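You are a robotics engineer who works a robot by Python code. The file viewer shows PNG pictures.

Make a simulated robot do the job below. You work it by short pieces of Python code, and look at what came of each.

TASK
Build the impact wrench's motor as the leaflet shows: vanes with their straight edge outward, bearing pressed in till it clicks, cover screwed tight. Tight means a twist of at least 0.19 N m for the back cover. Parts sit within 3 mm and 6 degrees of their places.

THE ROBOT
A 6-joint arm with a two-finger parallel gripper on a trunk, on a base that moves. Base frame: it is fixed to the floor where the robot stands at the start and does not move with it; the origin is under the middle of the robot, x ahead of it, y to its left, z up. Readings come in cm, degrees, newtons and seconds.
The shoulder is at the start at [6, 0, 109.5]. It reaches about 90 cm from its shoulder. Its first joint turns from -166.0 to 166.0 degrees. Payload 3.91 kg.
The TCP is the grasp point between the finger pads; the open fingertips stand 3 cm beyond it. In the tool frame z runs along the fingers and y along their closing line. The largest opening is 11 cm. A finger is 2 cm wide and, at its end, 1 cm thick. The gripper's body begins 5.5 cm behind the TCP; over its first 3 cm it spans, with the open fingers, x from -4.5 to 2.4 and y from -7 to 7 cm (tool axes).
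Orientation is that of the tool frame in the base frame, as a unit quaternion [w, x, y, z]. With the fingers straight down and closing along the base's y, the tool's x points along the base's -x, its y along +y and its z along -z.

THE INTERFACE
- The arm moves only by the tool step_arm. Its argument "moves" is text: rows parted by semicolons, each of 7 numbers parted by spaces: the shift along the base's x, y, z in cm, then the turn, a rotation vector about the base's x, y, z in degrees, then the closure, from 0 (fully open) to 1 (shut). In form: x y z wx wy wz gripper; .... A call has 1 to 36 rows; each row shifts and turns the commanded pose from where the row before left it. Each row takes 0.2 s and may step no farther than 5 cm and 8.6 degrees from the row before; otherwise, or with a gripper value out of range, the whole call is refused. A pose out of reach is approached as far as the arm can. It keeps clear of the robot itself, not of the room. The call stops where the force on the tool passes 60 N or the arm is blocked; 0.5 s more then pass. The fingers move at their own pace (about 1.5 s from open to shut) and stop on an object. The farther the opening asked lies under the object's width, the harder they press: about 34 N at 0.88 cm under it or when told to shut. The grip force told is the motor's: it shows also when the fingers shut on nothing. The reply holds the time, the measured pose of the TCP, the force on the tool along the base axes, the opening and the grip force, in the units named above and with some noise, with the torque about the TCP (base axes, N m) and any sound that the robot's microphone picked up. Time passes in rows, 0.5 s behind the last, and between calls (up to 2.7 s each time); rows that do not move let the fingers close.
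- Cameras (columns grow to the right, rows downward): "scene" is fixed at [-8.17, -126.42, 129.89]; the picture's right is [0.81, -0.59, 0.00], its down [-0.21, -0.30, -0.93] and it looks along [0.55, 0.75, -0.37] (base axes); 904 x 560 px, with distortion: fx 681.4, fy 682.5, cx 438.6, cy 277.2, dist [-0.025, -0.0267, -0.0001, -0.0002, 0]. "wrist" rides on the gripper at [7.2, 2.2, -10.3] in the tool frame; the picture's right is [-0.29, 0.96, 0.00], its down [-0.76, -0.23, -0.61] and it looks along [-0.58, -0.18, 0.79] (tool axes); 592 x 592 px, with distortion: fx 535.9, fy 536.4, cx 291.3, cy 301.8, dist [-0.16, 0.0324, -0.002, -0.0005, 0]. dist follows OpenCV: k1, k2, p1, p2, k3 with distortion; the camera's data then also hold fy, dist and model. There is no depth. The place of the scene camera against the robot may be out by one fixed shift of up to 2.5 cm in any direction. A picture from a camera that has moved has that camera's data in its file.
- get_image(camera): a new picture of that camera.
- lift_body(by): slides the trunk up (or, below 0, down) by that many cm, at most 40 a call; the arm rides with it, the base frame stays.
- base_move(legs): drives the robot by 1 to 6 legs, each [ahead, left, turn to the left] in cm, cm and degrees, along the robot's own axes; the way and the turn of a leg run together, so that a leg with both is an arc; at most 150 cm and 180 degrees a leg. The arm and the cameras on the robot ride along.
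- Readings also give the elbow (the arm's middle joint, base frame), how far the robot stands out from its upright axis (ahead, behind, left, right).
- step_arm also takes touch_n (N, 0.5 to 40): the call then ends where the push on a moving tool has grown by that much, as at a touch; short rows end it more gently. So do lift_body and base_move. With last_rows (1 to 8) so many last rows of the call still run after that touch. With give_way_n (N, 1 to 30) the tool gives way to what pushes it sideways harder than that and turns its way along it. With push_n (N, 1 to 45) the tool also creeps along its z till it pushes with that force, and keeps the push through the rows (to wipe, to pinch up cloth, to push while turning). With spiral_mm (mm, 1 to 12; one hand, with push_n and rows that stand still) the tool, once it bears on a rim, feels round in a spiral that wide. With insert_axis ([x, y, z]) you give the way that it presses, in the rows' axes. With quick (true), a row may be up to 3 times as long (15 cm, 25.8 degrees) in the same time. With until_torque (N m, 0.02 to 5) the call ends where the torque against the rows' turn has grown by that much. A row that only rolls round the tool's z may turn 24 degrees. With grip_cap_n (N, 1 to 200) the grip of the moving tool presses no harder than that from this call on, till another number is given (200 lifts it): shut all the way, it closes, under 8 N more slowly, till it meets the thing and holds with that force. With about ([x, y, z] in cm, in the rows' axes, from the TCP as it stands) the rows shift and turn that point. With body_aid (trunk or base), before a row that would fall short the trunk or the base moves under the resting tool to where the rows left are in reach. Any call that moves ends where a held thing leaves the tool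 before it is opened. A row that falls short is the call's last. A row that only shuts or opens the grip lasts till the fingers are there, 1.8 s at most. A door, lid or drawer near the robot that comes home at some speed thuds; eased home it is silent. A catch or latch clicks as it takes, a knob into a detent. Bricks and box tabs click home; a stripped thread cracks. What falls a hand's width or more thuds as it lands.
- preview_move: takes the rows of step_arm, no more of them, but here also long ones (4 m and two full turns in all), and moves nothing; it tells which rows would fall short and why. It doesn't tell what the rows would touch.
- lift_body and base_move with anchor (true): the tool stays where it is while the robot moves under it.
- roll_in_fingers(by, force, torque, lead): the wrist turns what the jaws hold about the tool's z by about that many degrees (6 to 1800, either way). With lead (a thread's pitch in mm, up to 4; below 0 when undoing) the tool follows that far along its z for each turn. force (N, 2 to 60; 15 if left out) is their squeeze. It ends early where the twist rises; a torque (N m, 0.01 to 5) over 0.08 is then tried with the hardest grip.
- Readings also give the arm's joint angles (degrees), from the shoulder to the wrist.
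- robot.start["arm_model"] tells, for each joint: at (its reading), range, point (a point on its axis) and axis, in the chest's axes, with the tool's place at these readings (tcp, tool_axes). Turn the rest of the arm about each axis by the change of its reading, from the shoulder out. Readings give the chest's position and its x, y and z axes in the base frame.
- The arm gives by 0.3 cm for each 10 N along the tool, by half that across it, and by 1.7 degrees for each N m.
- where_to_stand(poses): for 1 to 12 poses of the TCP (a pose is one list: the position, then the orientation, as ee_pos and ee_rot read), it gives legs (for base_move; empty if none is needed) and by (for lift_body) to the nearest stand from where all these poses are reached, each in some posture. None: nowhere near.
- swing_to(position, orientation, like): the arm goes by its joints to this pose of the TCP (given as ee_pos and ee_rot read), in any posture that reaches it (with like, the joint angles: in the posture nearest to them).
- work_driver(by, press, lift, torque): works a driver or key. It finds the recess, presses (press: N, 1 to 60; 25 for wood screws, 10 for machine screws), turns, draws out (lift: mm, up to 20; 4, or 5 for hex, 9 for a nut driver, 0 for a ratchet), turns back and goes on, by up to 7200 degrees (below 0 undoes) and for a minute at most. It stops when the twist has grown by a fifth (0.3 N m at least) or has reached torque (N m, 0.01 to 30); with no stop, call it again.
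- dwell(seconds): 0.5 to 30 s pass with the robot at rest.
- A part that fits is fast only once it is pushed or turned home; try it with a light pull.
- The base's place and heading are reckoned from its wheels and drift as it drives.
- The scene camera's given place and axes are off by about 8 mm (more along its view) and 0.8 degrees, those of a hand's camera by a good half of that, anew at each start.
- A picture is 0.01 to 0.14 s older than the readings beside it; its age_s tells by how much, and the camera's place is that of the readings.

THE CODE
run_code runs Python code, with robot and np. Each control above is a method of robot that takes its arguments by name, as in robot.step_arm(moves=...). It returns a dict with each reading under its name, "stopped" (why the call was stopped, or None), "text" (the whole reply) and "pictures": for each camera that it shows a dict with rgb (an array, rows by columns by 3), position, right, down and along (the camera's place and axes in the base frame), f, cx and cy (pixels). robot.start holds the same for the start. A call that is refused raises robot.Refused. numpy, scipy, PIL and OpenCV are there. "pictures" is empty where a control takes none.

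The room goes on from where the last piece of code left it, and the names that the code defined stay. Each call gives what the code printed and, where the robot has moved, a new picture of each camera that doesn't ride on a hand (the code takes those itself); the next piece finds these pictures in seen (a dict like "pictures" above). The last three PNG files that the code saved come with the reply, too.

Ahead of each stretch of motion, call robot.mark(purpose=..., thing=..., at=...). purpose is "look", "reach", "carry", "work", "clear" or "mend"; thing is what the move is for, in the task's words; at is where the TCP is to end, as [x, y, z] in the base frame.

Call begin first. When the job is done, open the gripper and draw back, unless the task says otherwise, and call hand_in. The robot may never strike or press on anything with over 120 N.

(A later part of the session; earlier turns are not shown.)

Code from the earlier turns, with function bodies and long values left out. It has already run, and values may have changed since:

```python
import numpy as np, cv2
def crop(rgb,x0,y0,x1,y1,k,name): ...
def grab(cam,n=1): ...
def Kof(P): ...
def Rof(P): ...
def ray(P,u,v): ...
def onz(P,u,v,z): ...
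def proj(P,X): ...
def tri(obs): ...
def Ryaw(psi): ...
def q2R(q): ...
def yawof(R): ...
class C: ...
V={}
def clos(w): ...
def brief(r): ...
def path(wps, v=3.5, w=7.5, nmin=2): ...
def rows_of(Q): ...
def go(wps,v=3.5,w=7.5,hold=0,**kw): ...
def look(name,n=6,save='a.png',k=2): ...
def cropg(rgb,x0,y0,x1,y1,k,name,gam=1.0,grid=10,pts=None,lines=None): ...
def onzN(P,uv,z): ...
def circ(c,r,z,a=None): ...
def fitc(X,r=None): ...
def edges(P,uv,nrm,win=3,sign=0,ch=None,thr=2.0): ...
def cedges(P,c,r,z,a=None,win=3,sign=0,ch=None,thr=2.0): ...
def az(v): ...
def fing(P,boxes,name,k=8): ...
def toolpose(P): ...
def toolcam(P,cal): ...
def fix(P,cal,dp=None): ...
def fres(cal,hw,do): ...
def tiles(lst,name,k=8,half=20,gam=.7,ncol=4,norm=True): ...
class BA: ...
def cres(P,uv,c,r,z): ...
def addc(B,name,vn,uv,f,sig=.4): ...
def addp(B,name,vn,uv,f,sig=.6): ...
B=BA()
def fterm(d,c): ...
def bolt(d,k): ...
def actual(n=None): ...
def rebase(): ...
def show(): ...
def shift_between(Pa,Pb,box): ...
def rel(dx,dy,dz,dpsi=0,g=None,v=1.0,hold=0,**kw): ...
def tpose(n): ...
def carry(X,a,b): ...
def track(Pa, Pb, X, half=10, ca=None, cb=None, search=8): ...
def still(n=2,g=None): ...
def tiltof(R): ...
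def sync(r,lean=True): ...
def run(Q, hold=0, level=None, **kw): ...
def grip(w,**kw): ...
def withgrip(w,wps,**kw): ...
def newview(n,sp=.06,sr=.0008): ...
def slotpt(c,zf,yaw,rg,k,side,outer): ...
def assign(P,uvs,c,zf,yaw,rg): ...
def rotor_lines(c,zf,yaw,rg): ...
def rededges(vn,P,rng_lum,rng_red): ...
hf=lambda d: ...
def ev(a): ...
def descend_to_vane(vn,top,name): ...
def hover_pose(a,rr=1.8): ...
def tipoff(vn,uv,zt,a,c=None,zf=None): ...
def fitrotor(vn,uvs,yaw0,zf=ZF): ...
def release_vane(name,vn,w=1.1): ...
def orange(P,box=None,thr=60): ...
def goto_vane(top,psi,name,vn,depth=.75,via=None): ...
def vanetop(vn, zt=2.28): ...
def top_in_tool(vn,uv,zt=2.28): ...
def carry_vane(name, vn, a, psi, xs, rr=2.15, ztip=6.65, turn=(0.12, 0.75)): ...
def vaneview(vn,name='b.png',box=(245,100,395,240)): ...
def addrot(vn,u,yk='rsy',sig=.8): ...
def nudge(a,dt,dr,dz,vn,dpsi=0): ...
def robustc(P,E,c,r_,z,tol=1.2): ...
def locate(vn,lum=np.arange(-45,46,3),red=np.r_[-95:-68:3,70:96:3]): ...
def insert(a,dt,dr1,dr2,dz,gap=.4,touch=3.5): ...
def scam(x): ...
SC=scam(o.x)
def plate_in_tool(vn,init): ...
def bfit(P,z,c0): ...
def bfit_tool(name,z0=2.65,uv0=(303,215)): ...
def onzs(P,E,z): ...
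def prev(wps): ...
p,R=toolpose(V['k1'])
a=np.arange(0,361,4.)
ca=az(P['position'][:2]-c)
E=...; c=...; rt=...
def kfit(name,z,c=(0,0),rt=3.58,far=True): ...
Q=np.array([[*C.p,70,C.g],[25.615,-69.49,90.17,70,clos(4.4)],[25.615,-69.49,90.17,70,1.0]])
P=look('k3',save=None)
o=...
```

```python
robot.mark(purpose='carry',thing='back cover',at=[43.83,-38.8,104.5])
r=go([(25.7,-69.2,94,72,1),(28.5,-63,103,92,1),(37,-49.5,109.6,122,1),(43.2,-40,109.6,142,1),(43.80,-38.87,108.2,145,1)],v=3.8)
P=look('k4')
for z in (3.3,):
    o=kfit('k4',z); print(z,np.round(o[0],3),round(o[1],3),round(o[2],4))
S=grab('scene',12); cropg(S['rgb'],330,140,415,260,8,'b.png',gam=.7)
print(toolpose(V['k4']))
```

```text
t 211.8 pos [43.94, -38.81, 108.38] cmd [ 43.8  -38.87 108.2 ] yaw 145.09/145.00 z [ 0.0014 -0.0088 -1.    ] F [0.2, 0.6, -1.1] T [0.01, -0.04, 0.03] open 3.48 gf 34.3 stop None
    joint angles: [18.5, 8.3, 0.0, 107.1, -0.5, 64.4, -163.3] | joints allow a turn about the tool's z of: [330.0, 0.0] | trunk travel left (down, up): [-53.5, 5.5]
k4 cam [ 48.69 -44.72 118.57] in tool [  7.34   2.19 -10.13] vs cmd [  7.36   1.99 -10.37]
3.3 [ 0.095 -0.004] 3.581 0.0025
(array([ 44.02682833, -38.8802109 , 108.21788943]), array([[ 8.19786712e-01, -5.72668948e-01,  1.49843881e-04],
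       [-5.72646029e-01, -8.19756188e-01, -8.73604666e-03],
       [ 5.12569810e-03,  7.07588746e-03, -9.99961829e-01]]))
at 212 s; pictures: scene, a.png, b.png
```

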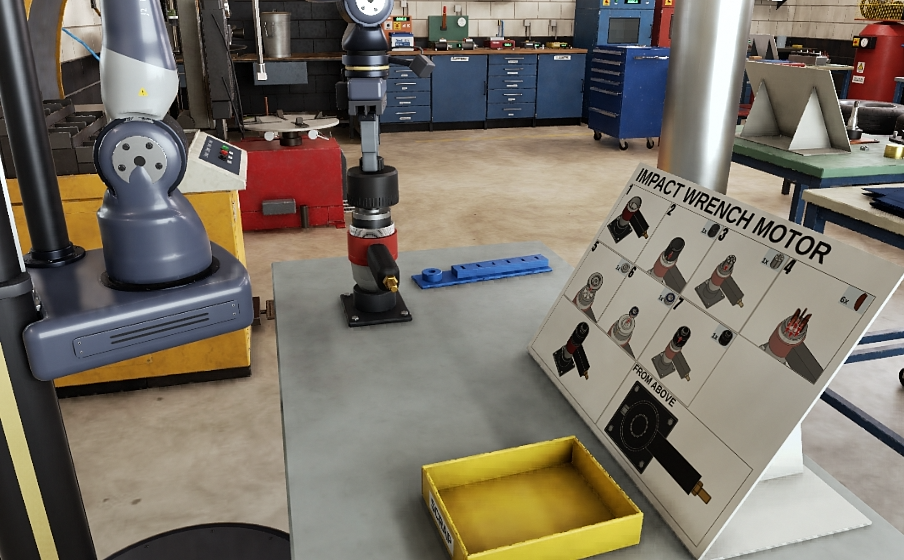

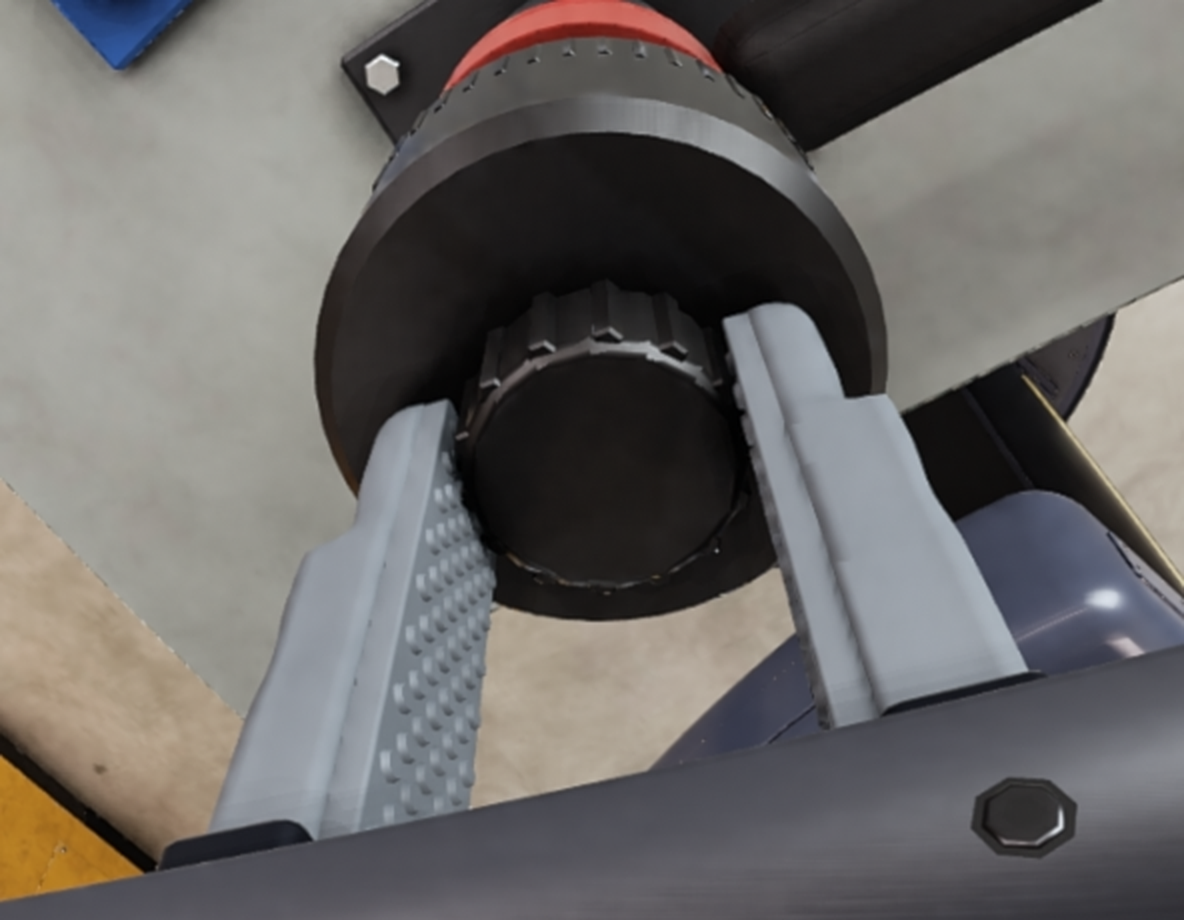

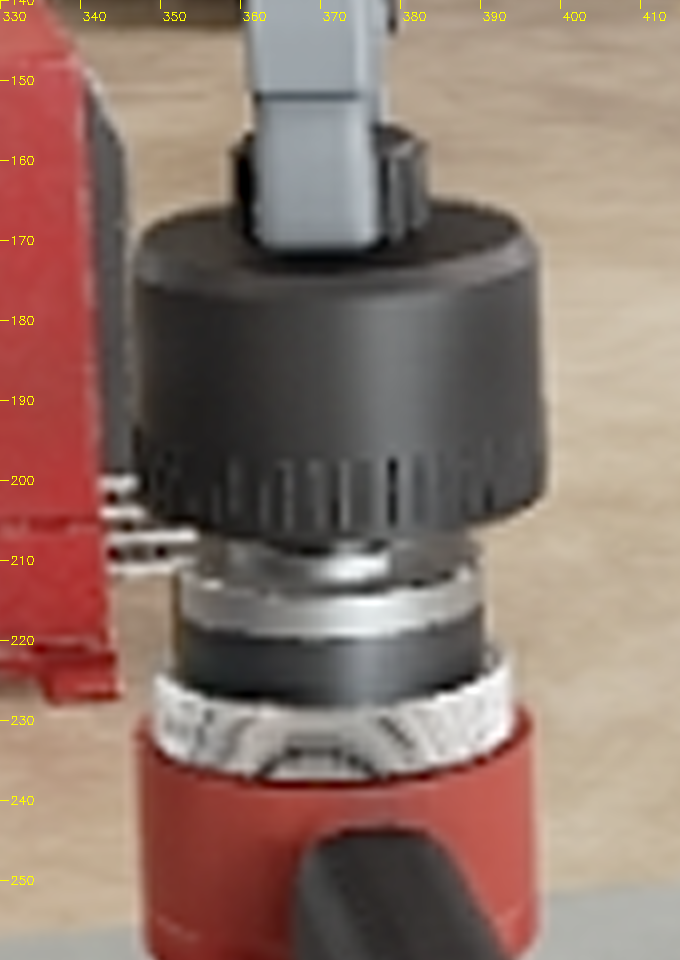

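```python
P=fix(V['k4'],B.d['cal']); H=B.d['hou'][:2]; rr,zr=B.d['red']; ca=az(P['position'][:2]-H)
print(H,rr,zr,B.d['bolt'])
cropg(P['rgb'],160,0,440,80,4.5,'a.png',gam=.8,lines=[proj(P,circ(H,rr,zr,ca+np.arange(-70,71,3.)))])
cropg(P['rgb'],160,0,440,80,4.5,'b.png',gam=.8)
def covc(p,R): return p+R@[0.08,-0.005,8.13]
print(covc(*toolpose(V['k4'])), covc(V['k4']['ee'],V['k4']['R']))
def sil(img,y0,y1,x0,x1,ch=(1/3,1/3,1/3)):
    a=(img[y0:y1,x0:x1].astype(float)@np.array(ch)).mean(0); g=np.abs(np.diff(a)); i=np.argmax(g); lo,hi=max(i-1,0),min(i+2,len(g)); return x0+.5+(g[lo:hi]*np.arange(lo,hi)).sum()/g[lo:hi].sum()
l=sil(S['rgb'],178,188,345,352); r_=sil(S['rgb'],178,188,393,403); print('cover',l,r_,(l+r_)/2, proj(SC,[*H,103])[0])
l=sil(S['rgb'],236,248,342,352,(0,.5,.5)); r_=sil(S['rgb'],236,248,392,402,(0,.5,.5)); print('red',l,r_,(l+r_)/2, proj(SC,[*H,93.3])[0])
```

```text
[ 43.82398791 -38.71575591] 3.8827553753071635 95.20773300409729 [  3.86778659 -21.90607367  83.05608056   4.88706015]
[ 44.09649284 -38.99294786 100.08857444] [ 44.01997352 -38.92347893 100.25079021]
cover 347.3381555153707 397.5528953229399 372.4455254191553 [369.9823354  181.46976797]
red 347.2702161729384 396.7176322418136 371.993924207376 [372.48617706 242.74663073]
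at 212 s; pictures: a.png, b.png
```

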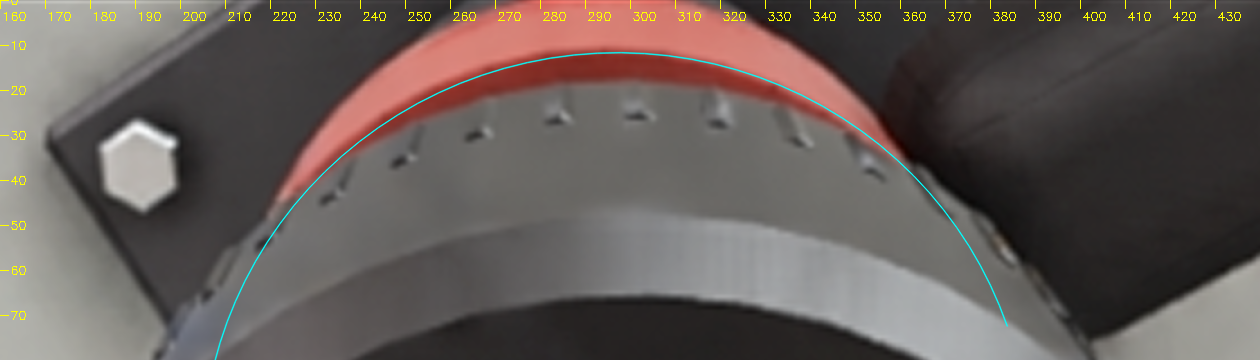

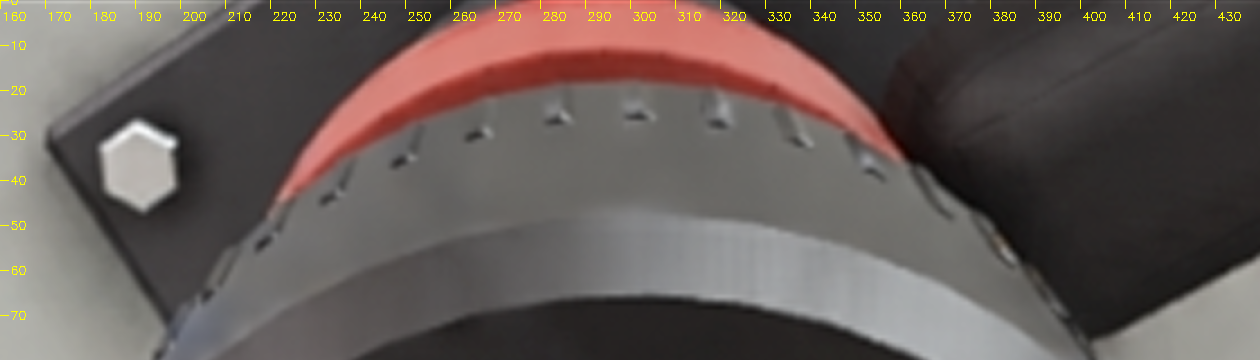

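```python
r=go([(43.56,-38.63,107.1,145,1),(43.56,-38.63,105.1,145,1)],v=0.7,touch_n=4)
def kcheck(name,save=True):
    P=look(name,save=None); P=fix(V[name],B.d['cal']); H=B.d['hou'][:2]; rr,zr=B.d['red']; ca=az(P['position'][:2]-H)
    print('cover bottom',covc(*toolpose(V[name])).round(2), covc(V[name]['ee'],V[name]['R']).round(2),'H',H.round(2))
    o=kfit(name,3.3); print('in hand',np.round(o[0],3),round(o[1],3))
    S=grab('scene',12); V[name]['scene']=S
    cropg(S['rgb'],330,160,415,260,9,'b.png',gam=.7)
    cropg(P['rgb'],130,0,470,340,3,'a.png',gam=.7,lines=[proj(P,circ(H,rr,zr,ca+np.arange(-70,71,3.)))])
    return S
S=kcheck('k5')
l=sil(S['rgb'],200,210,342,352); r_=sil(S['rgb'],200,210,393,403); print('cover',l,r_,(l+r_)/2, proj(SC,[*H,99.5])[0])
```

```text
t 213.5 pos [43.57, -38.31, 105.09] cmd [ 43.56 -38.63 105.1 ] yaw 145.09/145.00 z [ 0.0014 -0.0088 -1.    ] F [0.4, -0.3, -0.2] T [0.0, 0.02, -0.04] open 3.48 gf 33.9 stop None
    joint angles: [18.0, 10.8, 0.0, 110.8, -0.5, 58.3, -162.7] | joints allow a turn about the tool's z of: [330.0, -10.0] | trunk travel left (down, up): [-53.5, 5.5]
k5 cam [ 48.15 -44.33 115.35] in tool [  7.26   2.38 -10.2 ] vs cmd [  7.03   2.04 -10.25]
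cover bottom [ 43.54 -38.6   96.87] [ 43.65 -38.42  96.96] H [ 43.82 -38.72]
in hand [ 0.096 -0.003] 3.581
cover 343.50092421441775 394.6109681569637 369.0559461856907 [370.9015666  204.04142952]
at 214 s; pictures: scene, b.png, a.png
```

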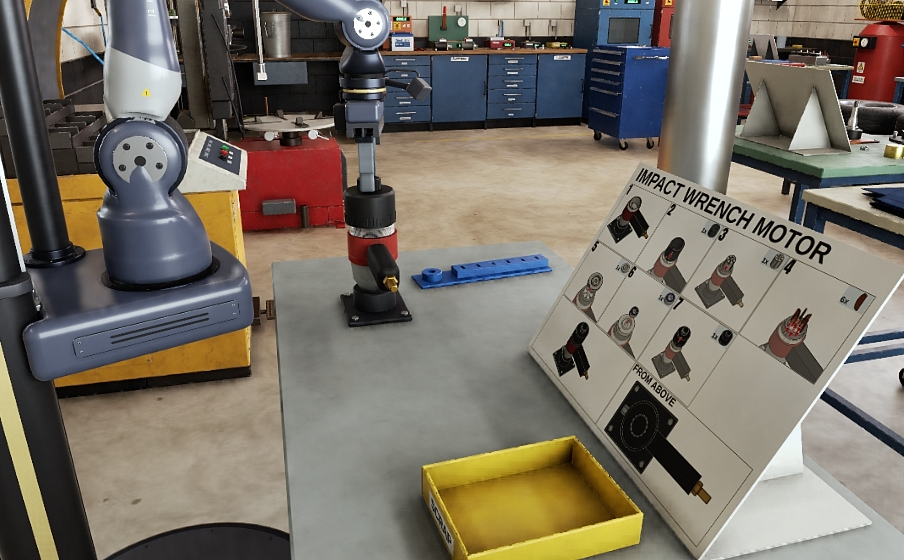

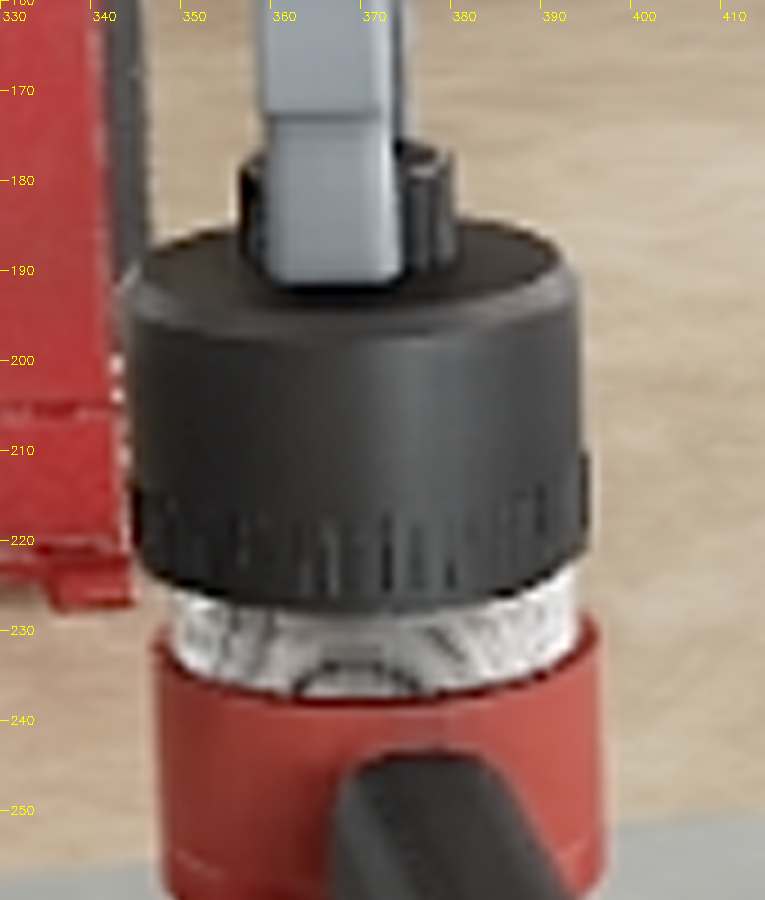

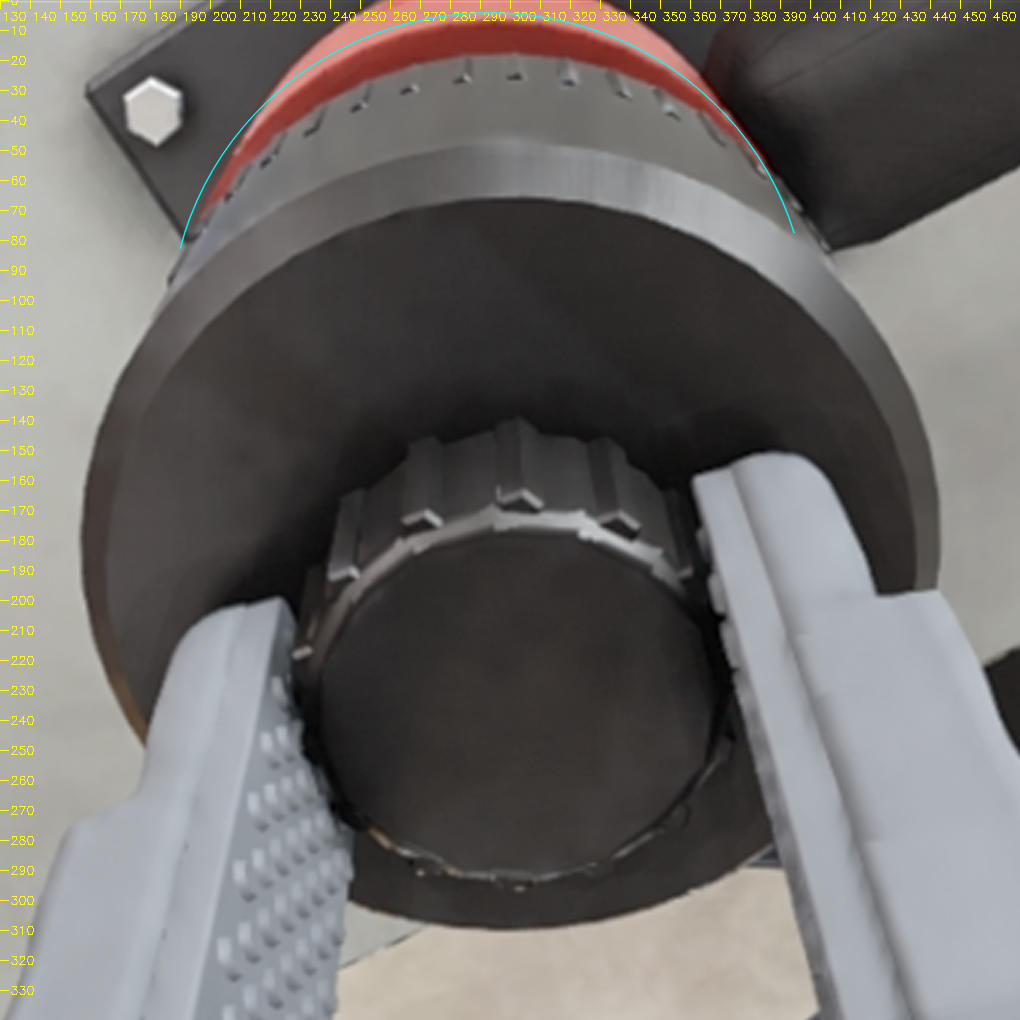

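```python
def koff(name):
    P=fix(V[name],B.d['cal']); c=B.d['hou'][:2].copy(); rr,zr=B.d['red']; ca=az(P['position'][:2]-c)
    for win in (7,4,2.5):
        E=cedges(P,c,rr,zr,a=ca+np.arange(-45,46,2.),win=win,sign=1,ch=[.2,.4,.4],thr=3)
        c,_,e=fitc(onzN(P,E,zr),rr)
    d=covc(*toolpose(V[name]))[:2]-c; print(name,'cover - housing',d.round(3),e,len(E),'along scene right',d@[.81,-.59])
    cropg(P['rgb'],180,0,420,80,5,'a.png',gam=.8,pts=E,lines=[proj(P,circ(c,rr,zr,ca+np.arange(-70,71,3.)))])
    return d
koff('k4'); d=koff('k5')
l=sil(S['rgb'],214,221,341,352); r_=sil(S['rgb'],212,220,392,403); print('cover',l,r_,(l+r_)/2, proj(SC,[*H,97.6])[0]-.49)
```

```text
k4 cover - housing [ 0.185 -0.313] 0.003478713800774802 45 along scene right 0.3341156133098508
k5 cover - housing [-0.176  0.089] 0.006451593029998204 46 along scene right -0.1946857944735052
cover 344.41754385964913 395.46825820218726 369.94290103091816 [370.90308214 215.58397607]
at 214 s; pictures: a.png
```

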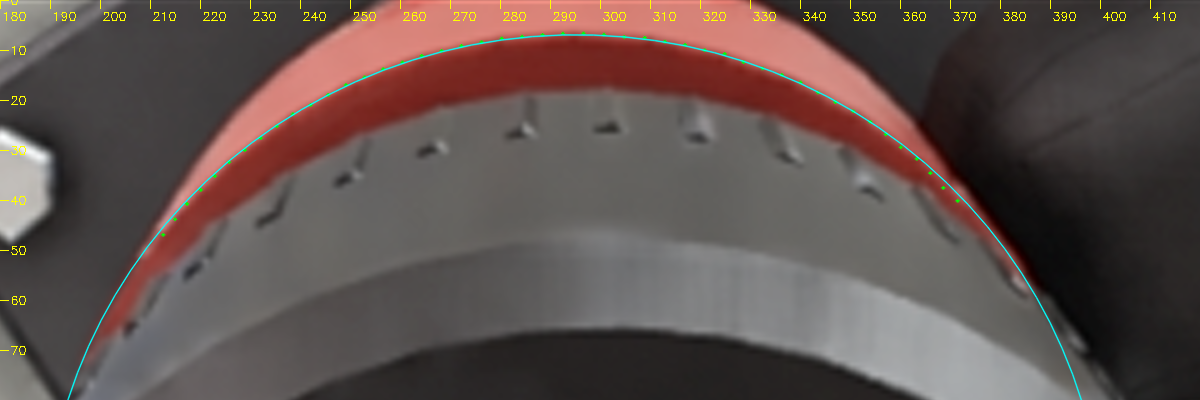

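```python
r=go([(43.645,-38.67,104.9,145,1),(43.645,-38.67,103.3,145,1)],v=0.2,touch_n=4)
S=kcheck('k6'); d=koff('k6')
```

```text
t 215.6 pos [43.99, -38.61, 104.1] cmd [ 43.64 -38.67 104.07] yaw 145.09/145.00 z [ 0.0039 -0.0075 -1.    ] F [-0.9, -1.0, -1.5] T [0.03, -0.04, -0.05] open 3.48 gf 34.5 stop stopped in row 8: the force on the tool changed by as much as was asked; the commanded pose now lies on the row's line, as far along as the tool got
    joint angles: [18.1, 12.4, 0.0, 111.4, -0.5, 56.0, -162.8] | joints allow a turn about the tool's z of: [330.0, -10.0] | trunk travel left (down, up): [-53.5, 5.5] | stopped in row 8: the force on the tool changed by as much as was asked; the commanded pose now lies on the row's line, as far along as the tool got
k6 cam [ 48.38 -44.48 114.34] in tool [  7.04   2.34 -10.18] vs cmd [  7.21   2.04 -10.27]
cover bottom [ 43.82 -38.74  95.85] [ 44.09 -38.71  95.97] H [ 43.82 -38.72]
in hand [ 0.093 -0.008] 3.589
k6 cover - housing [-0.004 -0.029] 0.0034747931641025964 43 along scene right 0.014045585855253789
at 216 s; pictures: scene, b.png, a.png
```

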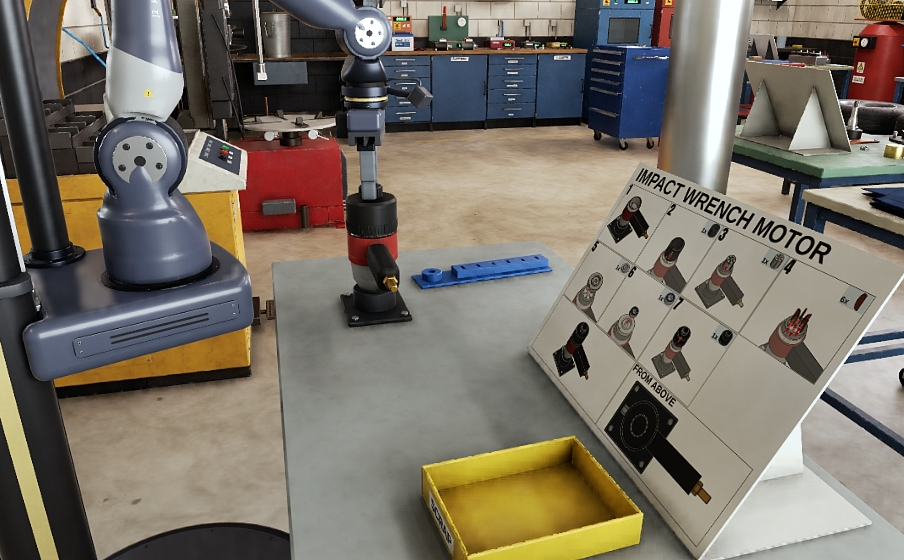

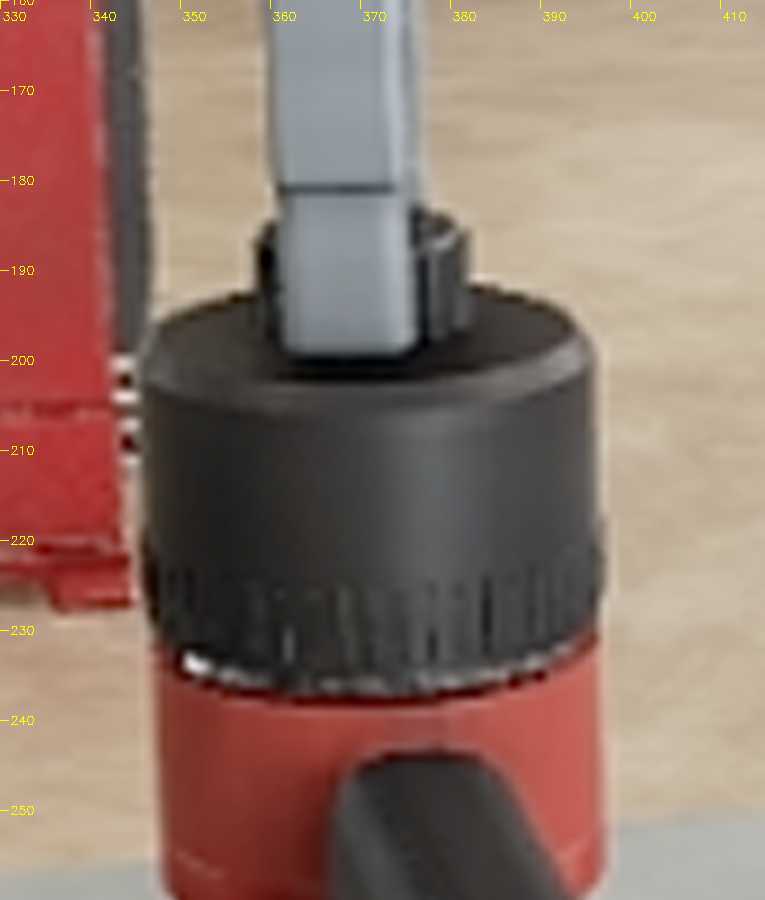

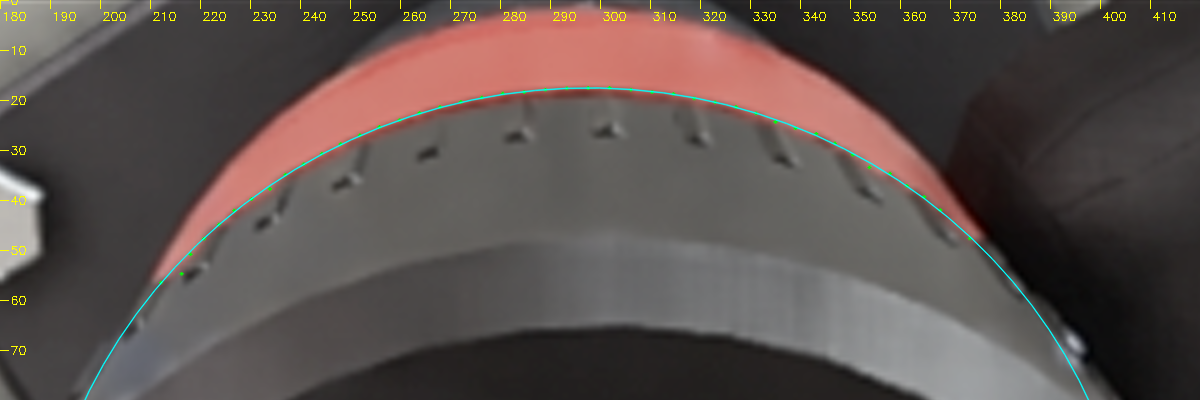

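```python
robot.mark(purpose='work',thing='back cover',at=[43.82,-38.75,103.5])
MEAN=np.array([43.77,-38.80])
def wob(psi):
    a=np.radians(psi-145); return MEAN+np.array([[np.cos(a),-np.sin(a)],[np.sin(a),np.cos(a)]])@[-.125,.13]
def turnrows(psi0,steps,comp=True):
    ps=psi0-np.r_[0,np.cumsum(steps)]; W=np.array([wob(p) for p in ps])*(1 if comp else 0); D=np.diff(W,axis=0)
    return '; '.join('%.3f %.3f 0 0 0 %.2f 1'%(*D[i],-steps[i]) for i in range(len(steps)))
steps=[0,2,4,6]+[7.5]*30+[6,4]
r=robot.step_arm(moves=turnrows(145,steps),push_n=6,until_torque=0.17)
y=yawof(q2R(r['ee_rot'])); C.psi=145-((145-y)%360); C.p=np.array(r['ee_pos']); C.last=r
brief(r); print(C.psi)
S=kcheck('k7')
```

```text
t 223.2 pos [43.9, -38.61, 103.92] cmd [ 43.9  -38.61 103.92] yaw -101.93/-101.93 z [ 0.0078  0.0063 -1.    ] F [0.0, 0.9, 6.2] T [-0.01, 0.06, 0.03] open 3.48 gf 34.3 stop None
    joint angles: [19.1, 12.7, 0.0, 111.2, 0.6, 55.8, 82.8] | joints allow a turn about the tool's z of: [90.0, -250.0] | trunk travel left (down, up): [-53.5, 5.5]
-101.92757361490632
k7 cam [ 47.45 -32.22 114.27] in tool [  7.07   2.22 -10.28] vs cmd [  6.99   2.15 -10.35]
cover bottom [ 43.92 -38.67  95.79] [ 43.97 -38.48  95.79] H [ 43.82 -38.72]
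in hand [ 0.102 -0.006] 3.583
at 223 s; pictures: scene, b.png, a.png
```

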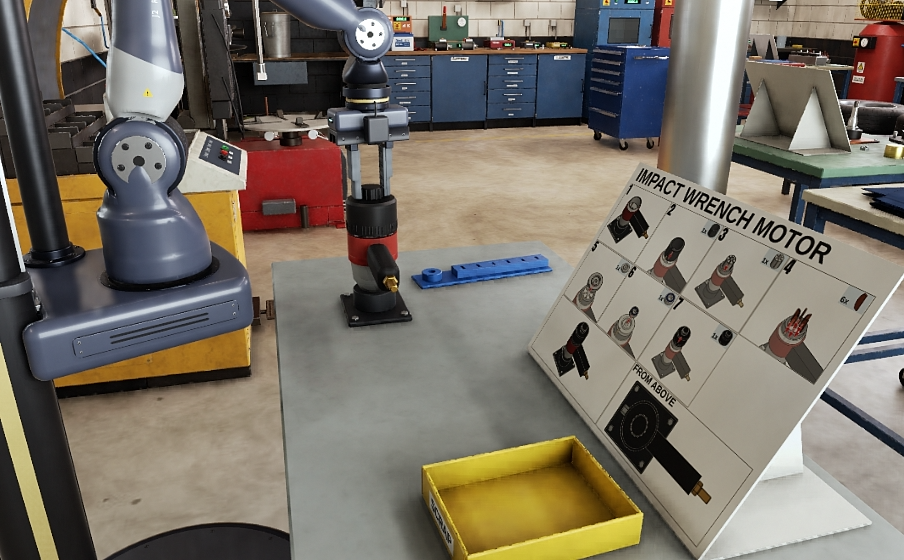

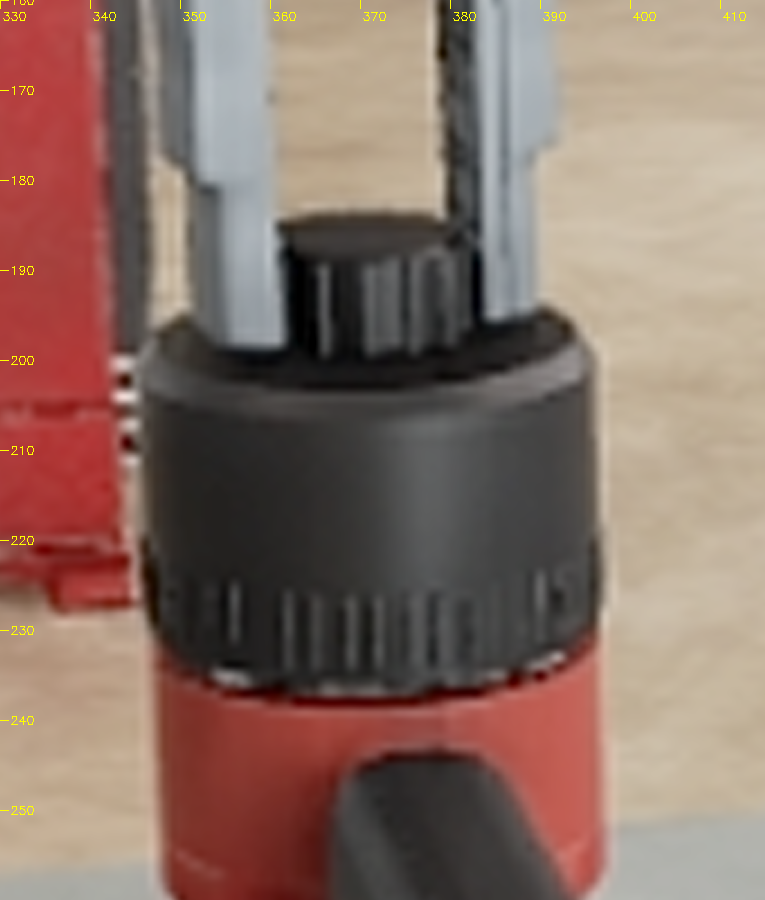

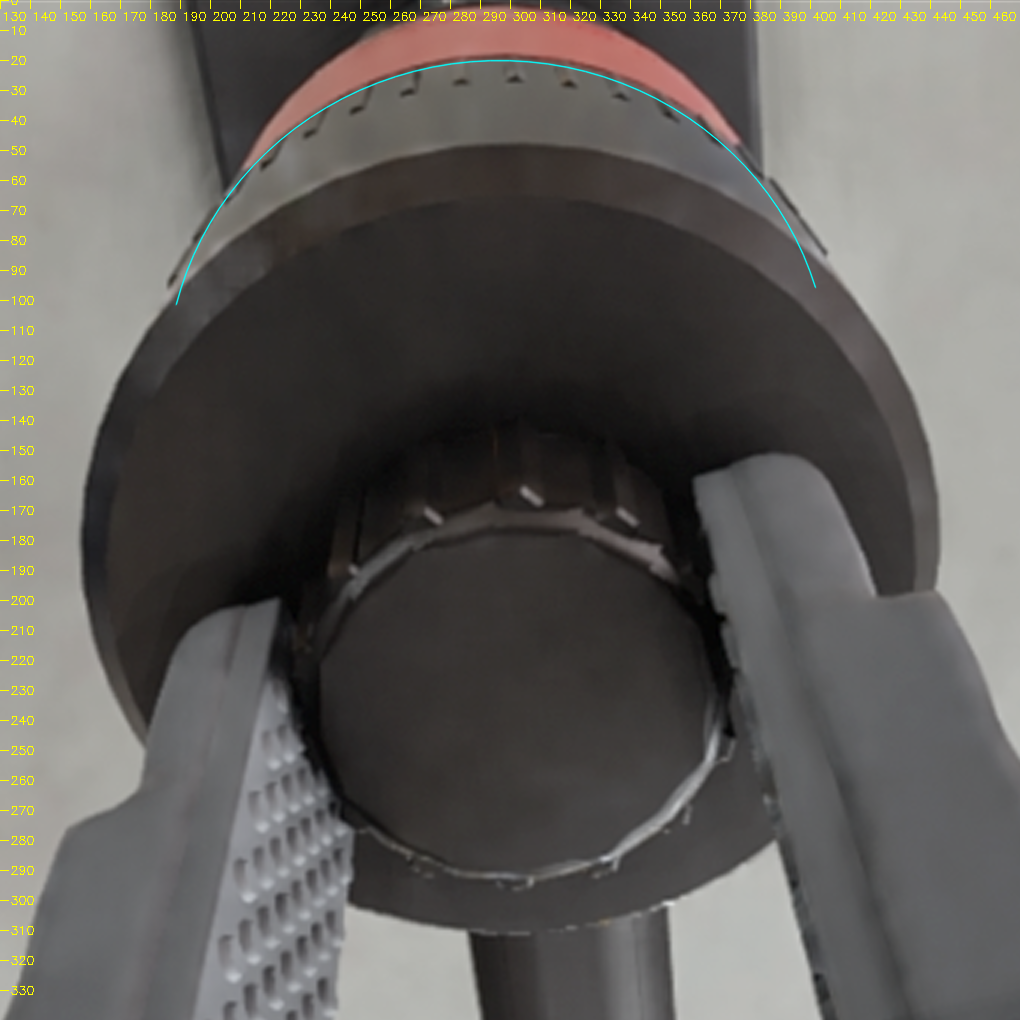

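```python
steps=[2,4]+[5]*14+[4,3,1.5]
p0=C.psi
r=robot.step_arm(moves=turnrows(-102,steps),push_n=6,until_torque=0.17)
y=yawof(q2R(r['ee_rot'])); C.psi=p0-((p0-y+20)%360-20); C.p=np.array(r['ee_pos']); C.last=r
brief(r); print(C.psi)
S=kcheck('k8')
```

```text
t 227.4 pos [43.93, -38.53, 103.94] cmd [ 43.93 -38.53 103.94] yaw 173.46/-186.54 z [ 0.0057 -0.0063 -1.    ] F [-0.4, -1.6, 6.3] T [-0.13, -0.14, 0.05] open 3.48 gf 34.1 stop None
    joint angles: [18.4, 12.5, 0.0, 111.6, -0.2, 55.5, 168.5] | joints allow a turn about the tool's z of: [0.0, -340.0] | trunk travel left (down, up): [-53.5, 5.5]
-186.53668052705606
k8 cam [ 50.6  -41.58 114.16] in tool [  7.04   2.33 -10.16] vs cmd [  6.97   2.27 -10.22]
cover bottom [ 43.86 -38.64  95.68] [ 44.06 -38.59  95.81] H [ 43.82 -38.72]
in hand [ 0.096 -0.01 ] 3.588
at 227 s; pictures: scene, b.png, a.png
```

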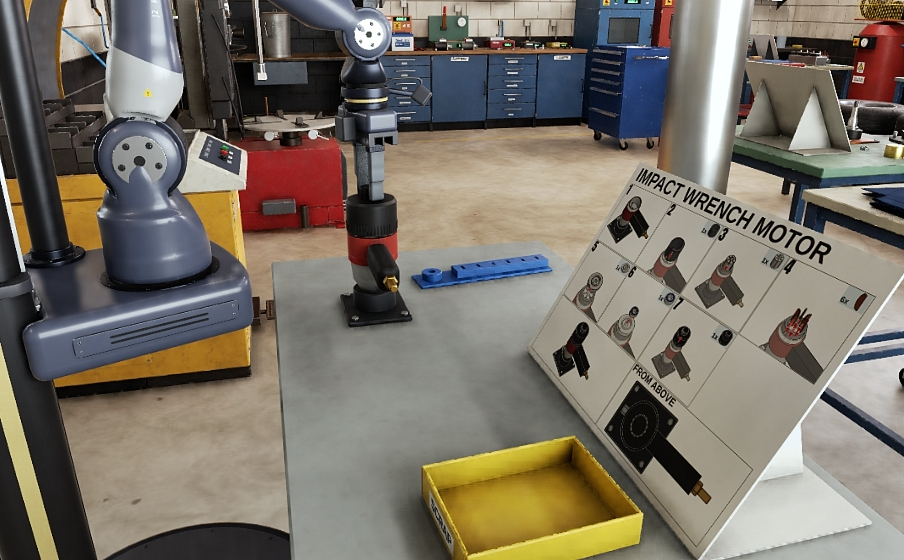

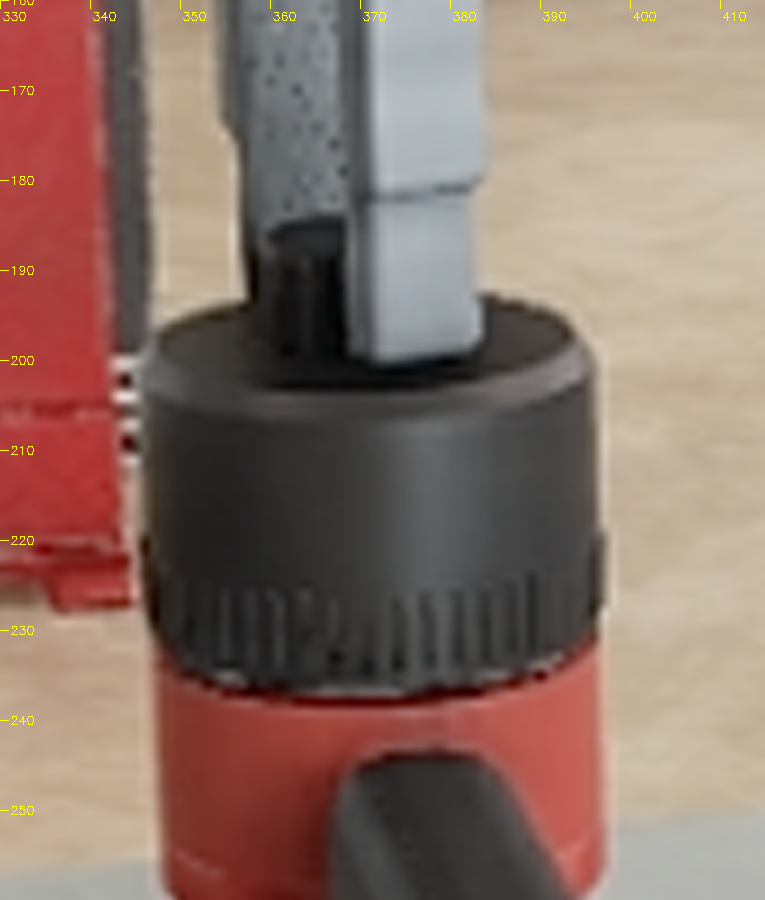

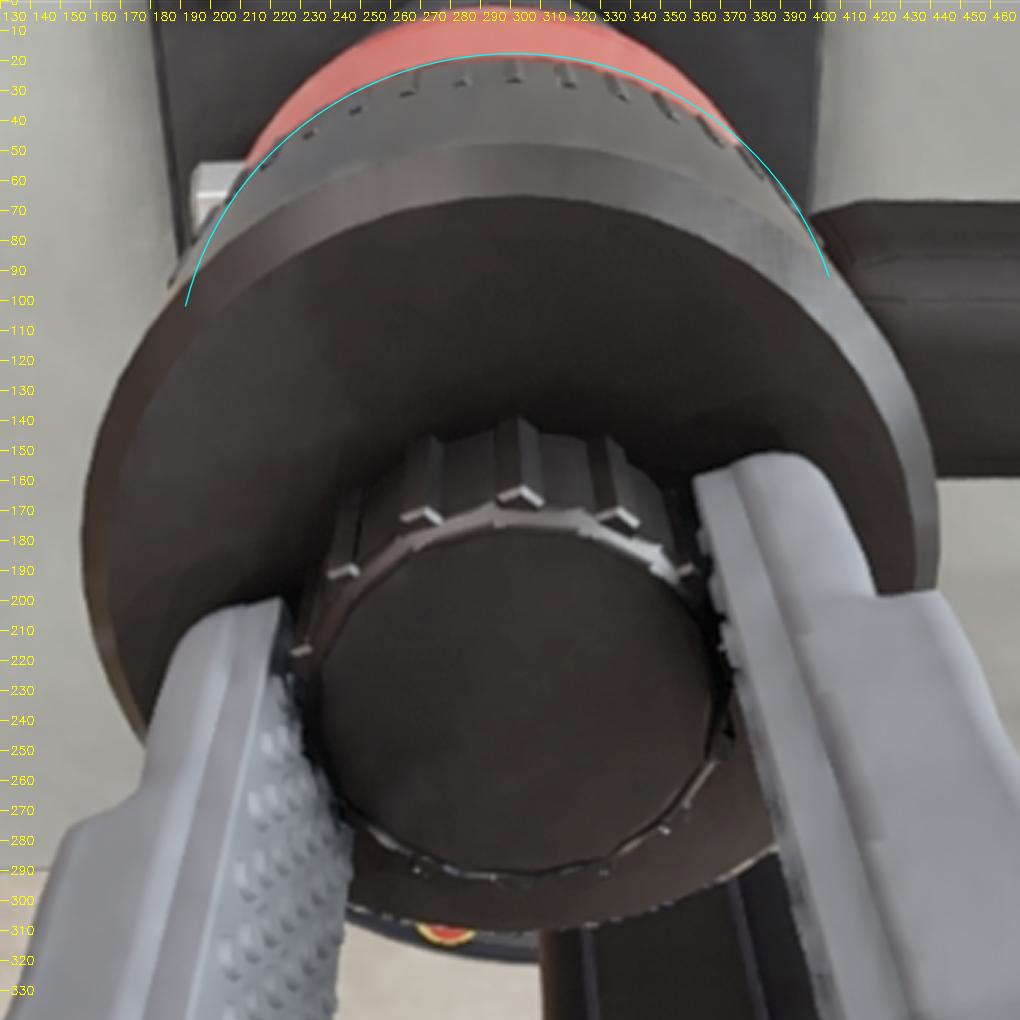

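```python
g=clos(4.8)
rows=['0 0 0.2 0 0 0 1','0 0 0 0 0 0 %.4f'%g]+['0 0 0 0 0 %.1f %.4f'%(a,g) for a in [8,16]+[24]*12+[14,8.3]]
r=robot.step_arm(moves='; '.join(rows))
C.psi=yawof(q2R(r['ee_rot'])); C.p=np.array(r['ee_pos']); C.last=r; C.g=g
brief(r)
S=kcheck('k9')
def vshift(Sa,Sb,box):
    x0,y0,x1,y1=box; a=Sa['rgb'][y0:y1,x0:x1].astype(float).mean(2).mean(1); b=Sb['rgb'][y0-3:y1+3,x0:x1].astype(float).mean(2).mean(1)
    from scipy.interpolate import CubicSpline
    f=CubicSpline(np.arange(y0-3,y1+3),b); ds=np.arange(-2.5,2.5,.02); yy=np.arange(y0,y1)
    e=[np.var(f(yy+d)-a) for d in ds]; return ds[int(np.argmin(e))]
for n in ('k7','k8','k9'):
    print(n,'sink cm',vshift(V['k6']['scene'],V[n]['scene'],(372,201,384,210))/6.1, 'ref',vshift(V['k6']['scene'],V[n]['scene'],(368,240,384,248))/6.1)
```

```text
t 231.5 pos [43.81, -38.51, 103.85] cmd [ 43.81 -38.51 103.85] yaw 147.95/147.95 z [-3.0e-04 -8.2e-03 -1.0e+00] F [0.1, -0.5, -0.1] T [0.0, 0.0, -0.01] open 4.78 gf 0.1 stop None
    joint angles: [18.2, 12.5, 0.0, 111.5, -0.4, 56.0, -165.8] | joints allow a turn about the tool's z of: [330.0, 0.0] | trunk travel left (down, up): [-53.5, 5.5]
k9 cam [ 48.63 -44.18 114.09] in tool [  7.14   2.32 -10.19] vs cmd [  7.09   2.25 -10.24]
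cover bottom [ 43.67 -38.64  95.65] [ 43.88 -38.62  95.72] H [ 43.82 -38.72]
in hand [ 0.2   -0.011] 3.58
k7 sink cm 0.1049180327868857 ref 3.640075490574284e-16
k8 sink cm 0.15737704918032838 ref 0.0032786885245905313
k9 sink cm 0.17377049180327922 ref 0.0032786885245905313
at 232 s; pictures: scene, b.png, a.png
```

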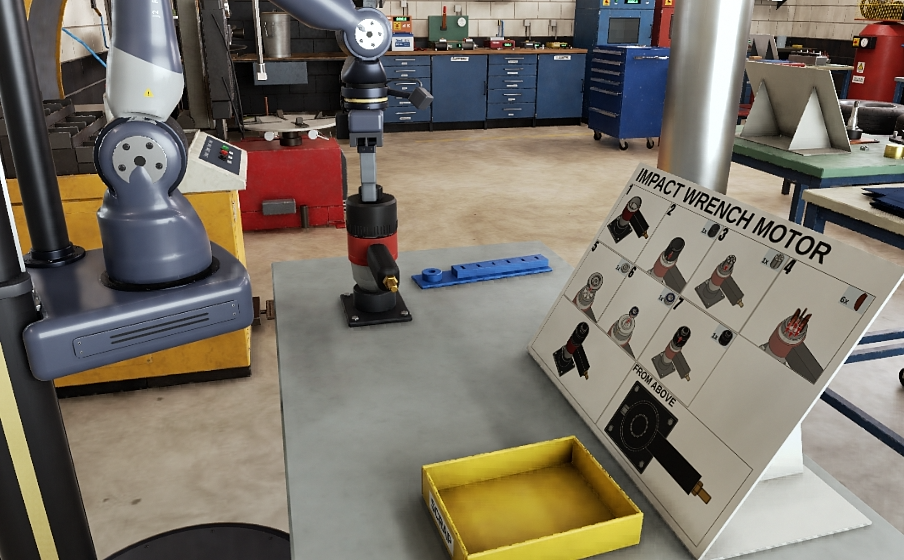

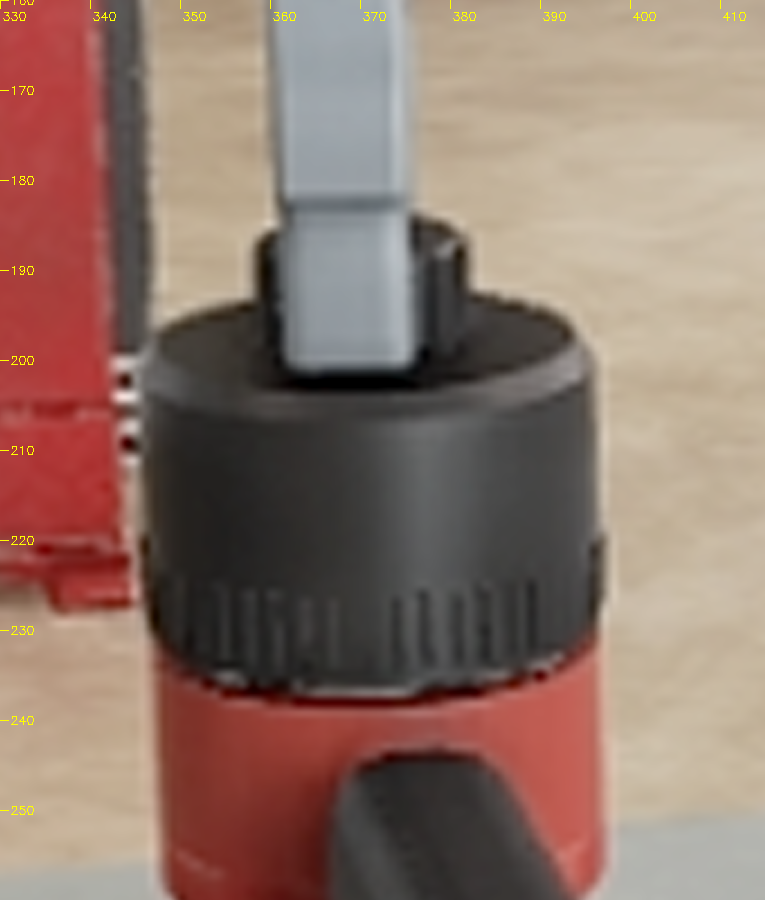

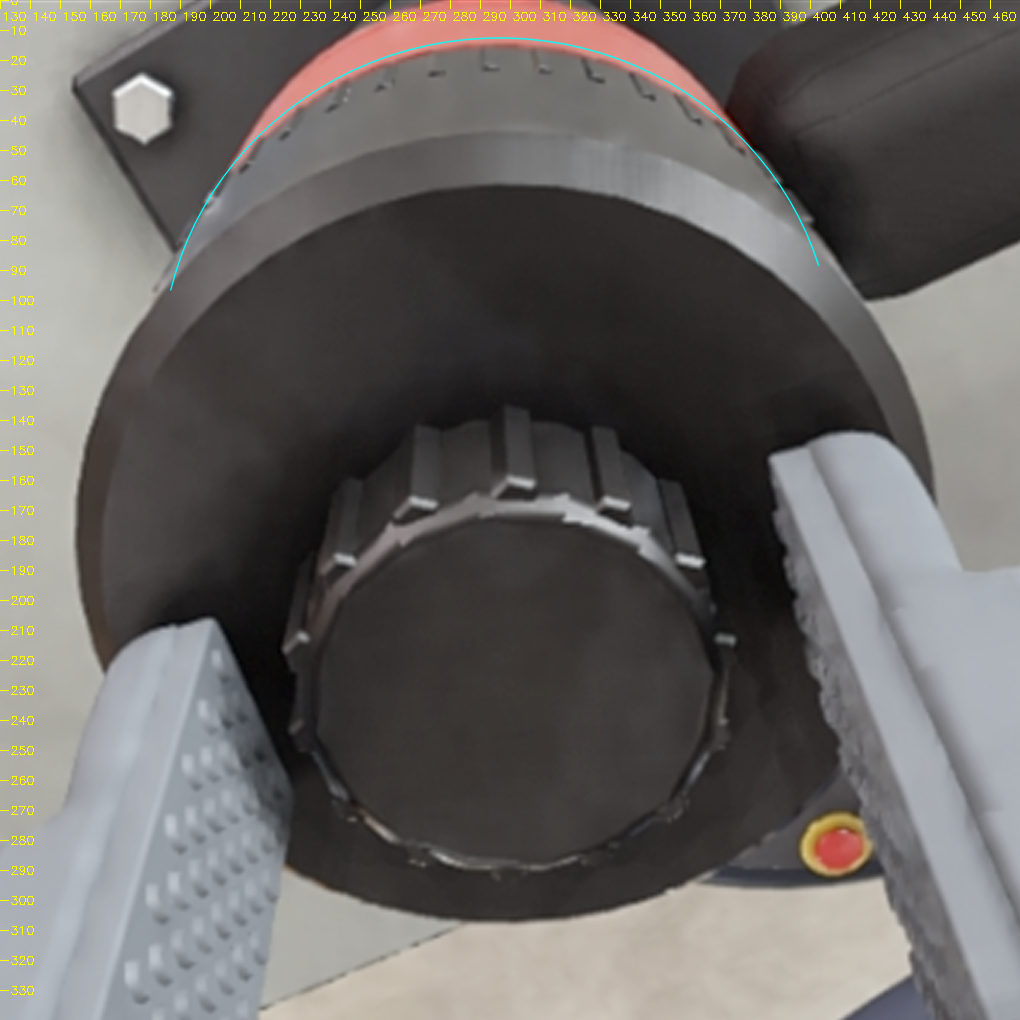

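```python
r=robot.step_arm(moves='0.085 -0.053 0.03 0 0 0 %.4f; 0 0 0 0 0 0 1'%clos(4.4))
C.g=1.0; C.last=r; brief(r)
def wob(psi):
    a=np.radians(psi-148); return MEAN+np.array([[np.cos(a),-np.sin(a)],[np.sin(a),np.cos(a)]])@[-.085,.04]
steps=[2,4]+[5.5]*34
p0=C.psi
r=robot.step_arm(moves=turnrows(148,steps),push_n=6,until_torque=0.2)
y=yawof(q2R(r['ee_rot'])); C.psi=p0-((p0-y+20)%360-20); C.p=np.array(r['ee_pos']); C.last=r
brief(r); print(C.psi)
S=kcheck('k10')
print('sink cm',vshift(V['k6']['scene'],S,(372,201,384,210))/6.1)
```

```text
t 232.6 pos [43.85, -38.52, 103.82] cmd [ 43.81 -38.51 103.85] yaw 147.84/147.95 z [-0.0017 -0.0058 -1.    ] F [-1.1, -0.5, 0.6] T [0.0, -0.01, -0.01] open 3.47 gf 34.5 stop None
    joint angles: [18.1, 12.7, 0.0, 111.4, -0.5, 56.0, -165.7] | joints allow a turn about the tool's z of: [330.0, 0.0] | trunk travel left (down, up): [-53.5, 5.5]
t 240.2 pos [44.02, -38.91, 103.71] cmd [ 44.02 -38.91 103.71] yaw -44.92/-44.92 z [ 0.0015  0.0037 -1.    ] F [0.3, -2.6, 4.2] T [0.06, 0.11, 0.03] open 3.47 gf 34.3 stop None
    joint angles: [18.8, 13.1, 0.0, 111.1, 0.4, 55.8, 25.9] | joints allow a turn about the tool's z of: [140.0, -200.0] | trunk travel left (down, up): [-53.5, 5.5]
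-44.92218952361026
k10 cam [ 40.35 -32.28 114.01] in tool [  7.3    2.14 -10.28] vs cmd [  7.28   2.1  -10.3 ]
cover bottom [ 43.92 -38.79  95.56] [ 43.97 -38.83  95.58] H [ 43.82 -38.72]
in hand [ 0.136 -0.014] 3.597
sink cm 0.2360655737704924
at 240 s; pictures: scene, b.png, a.png
```

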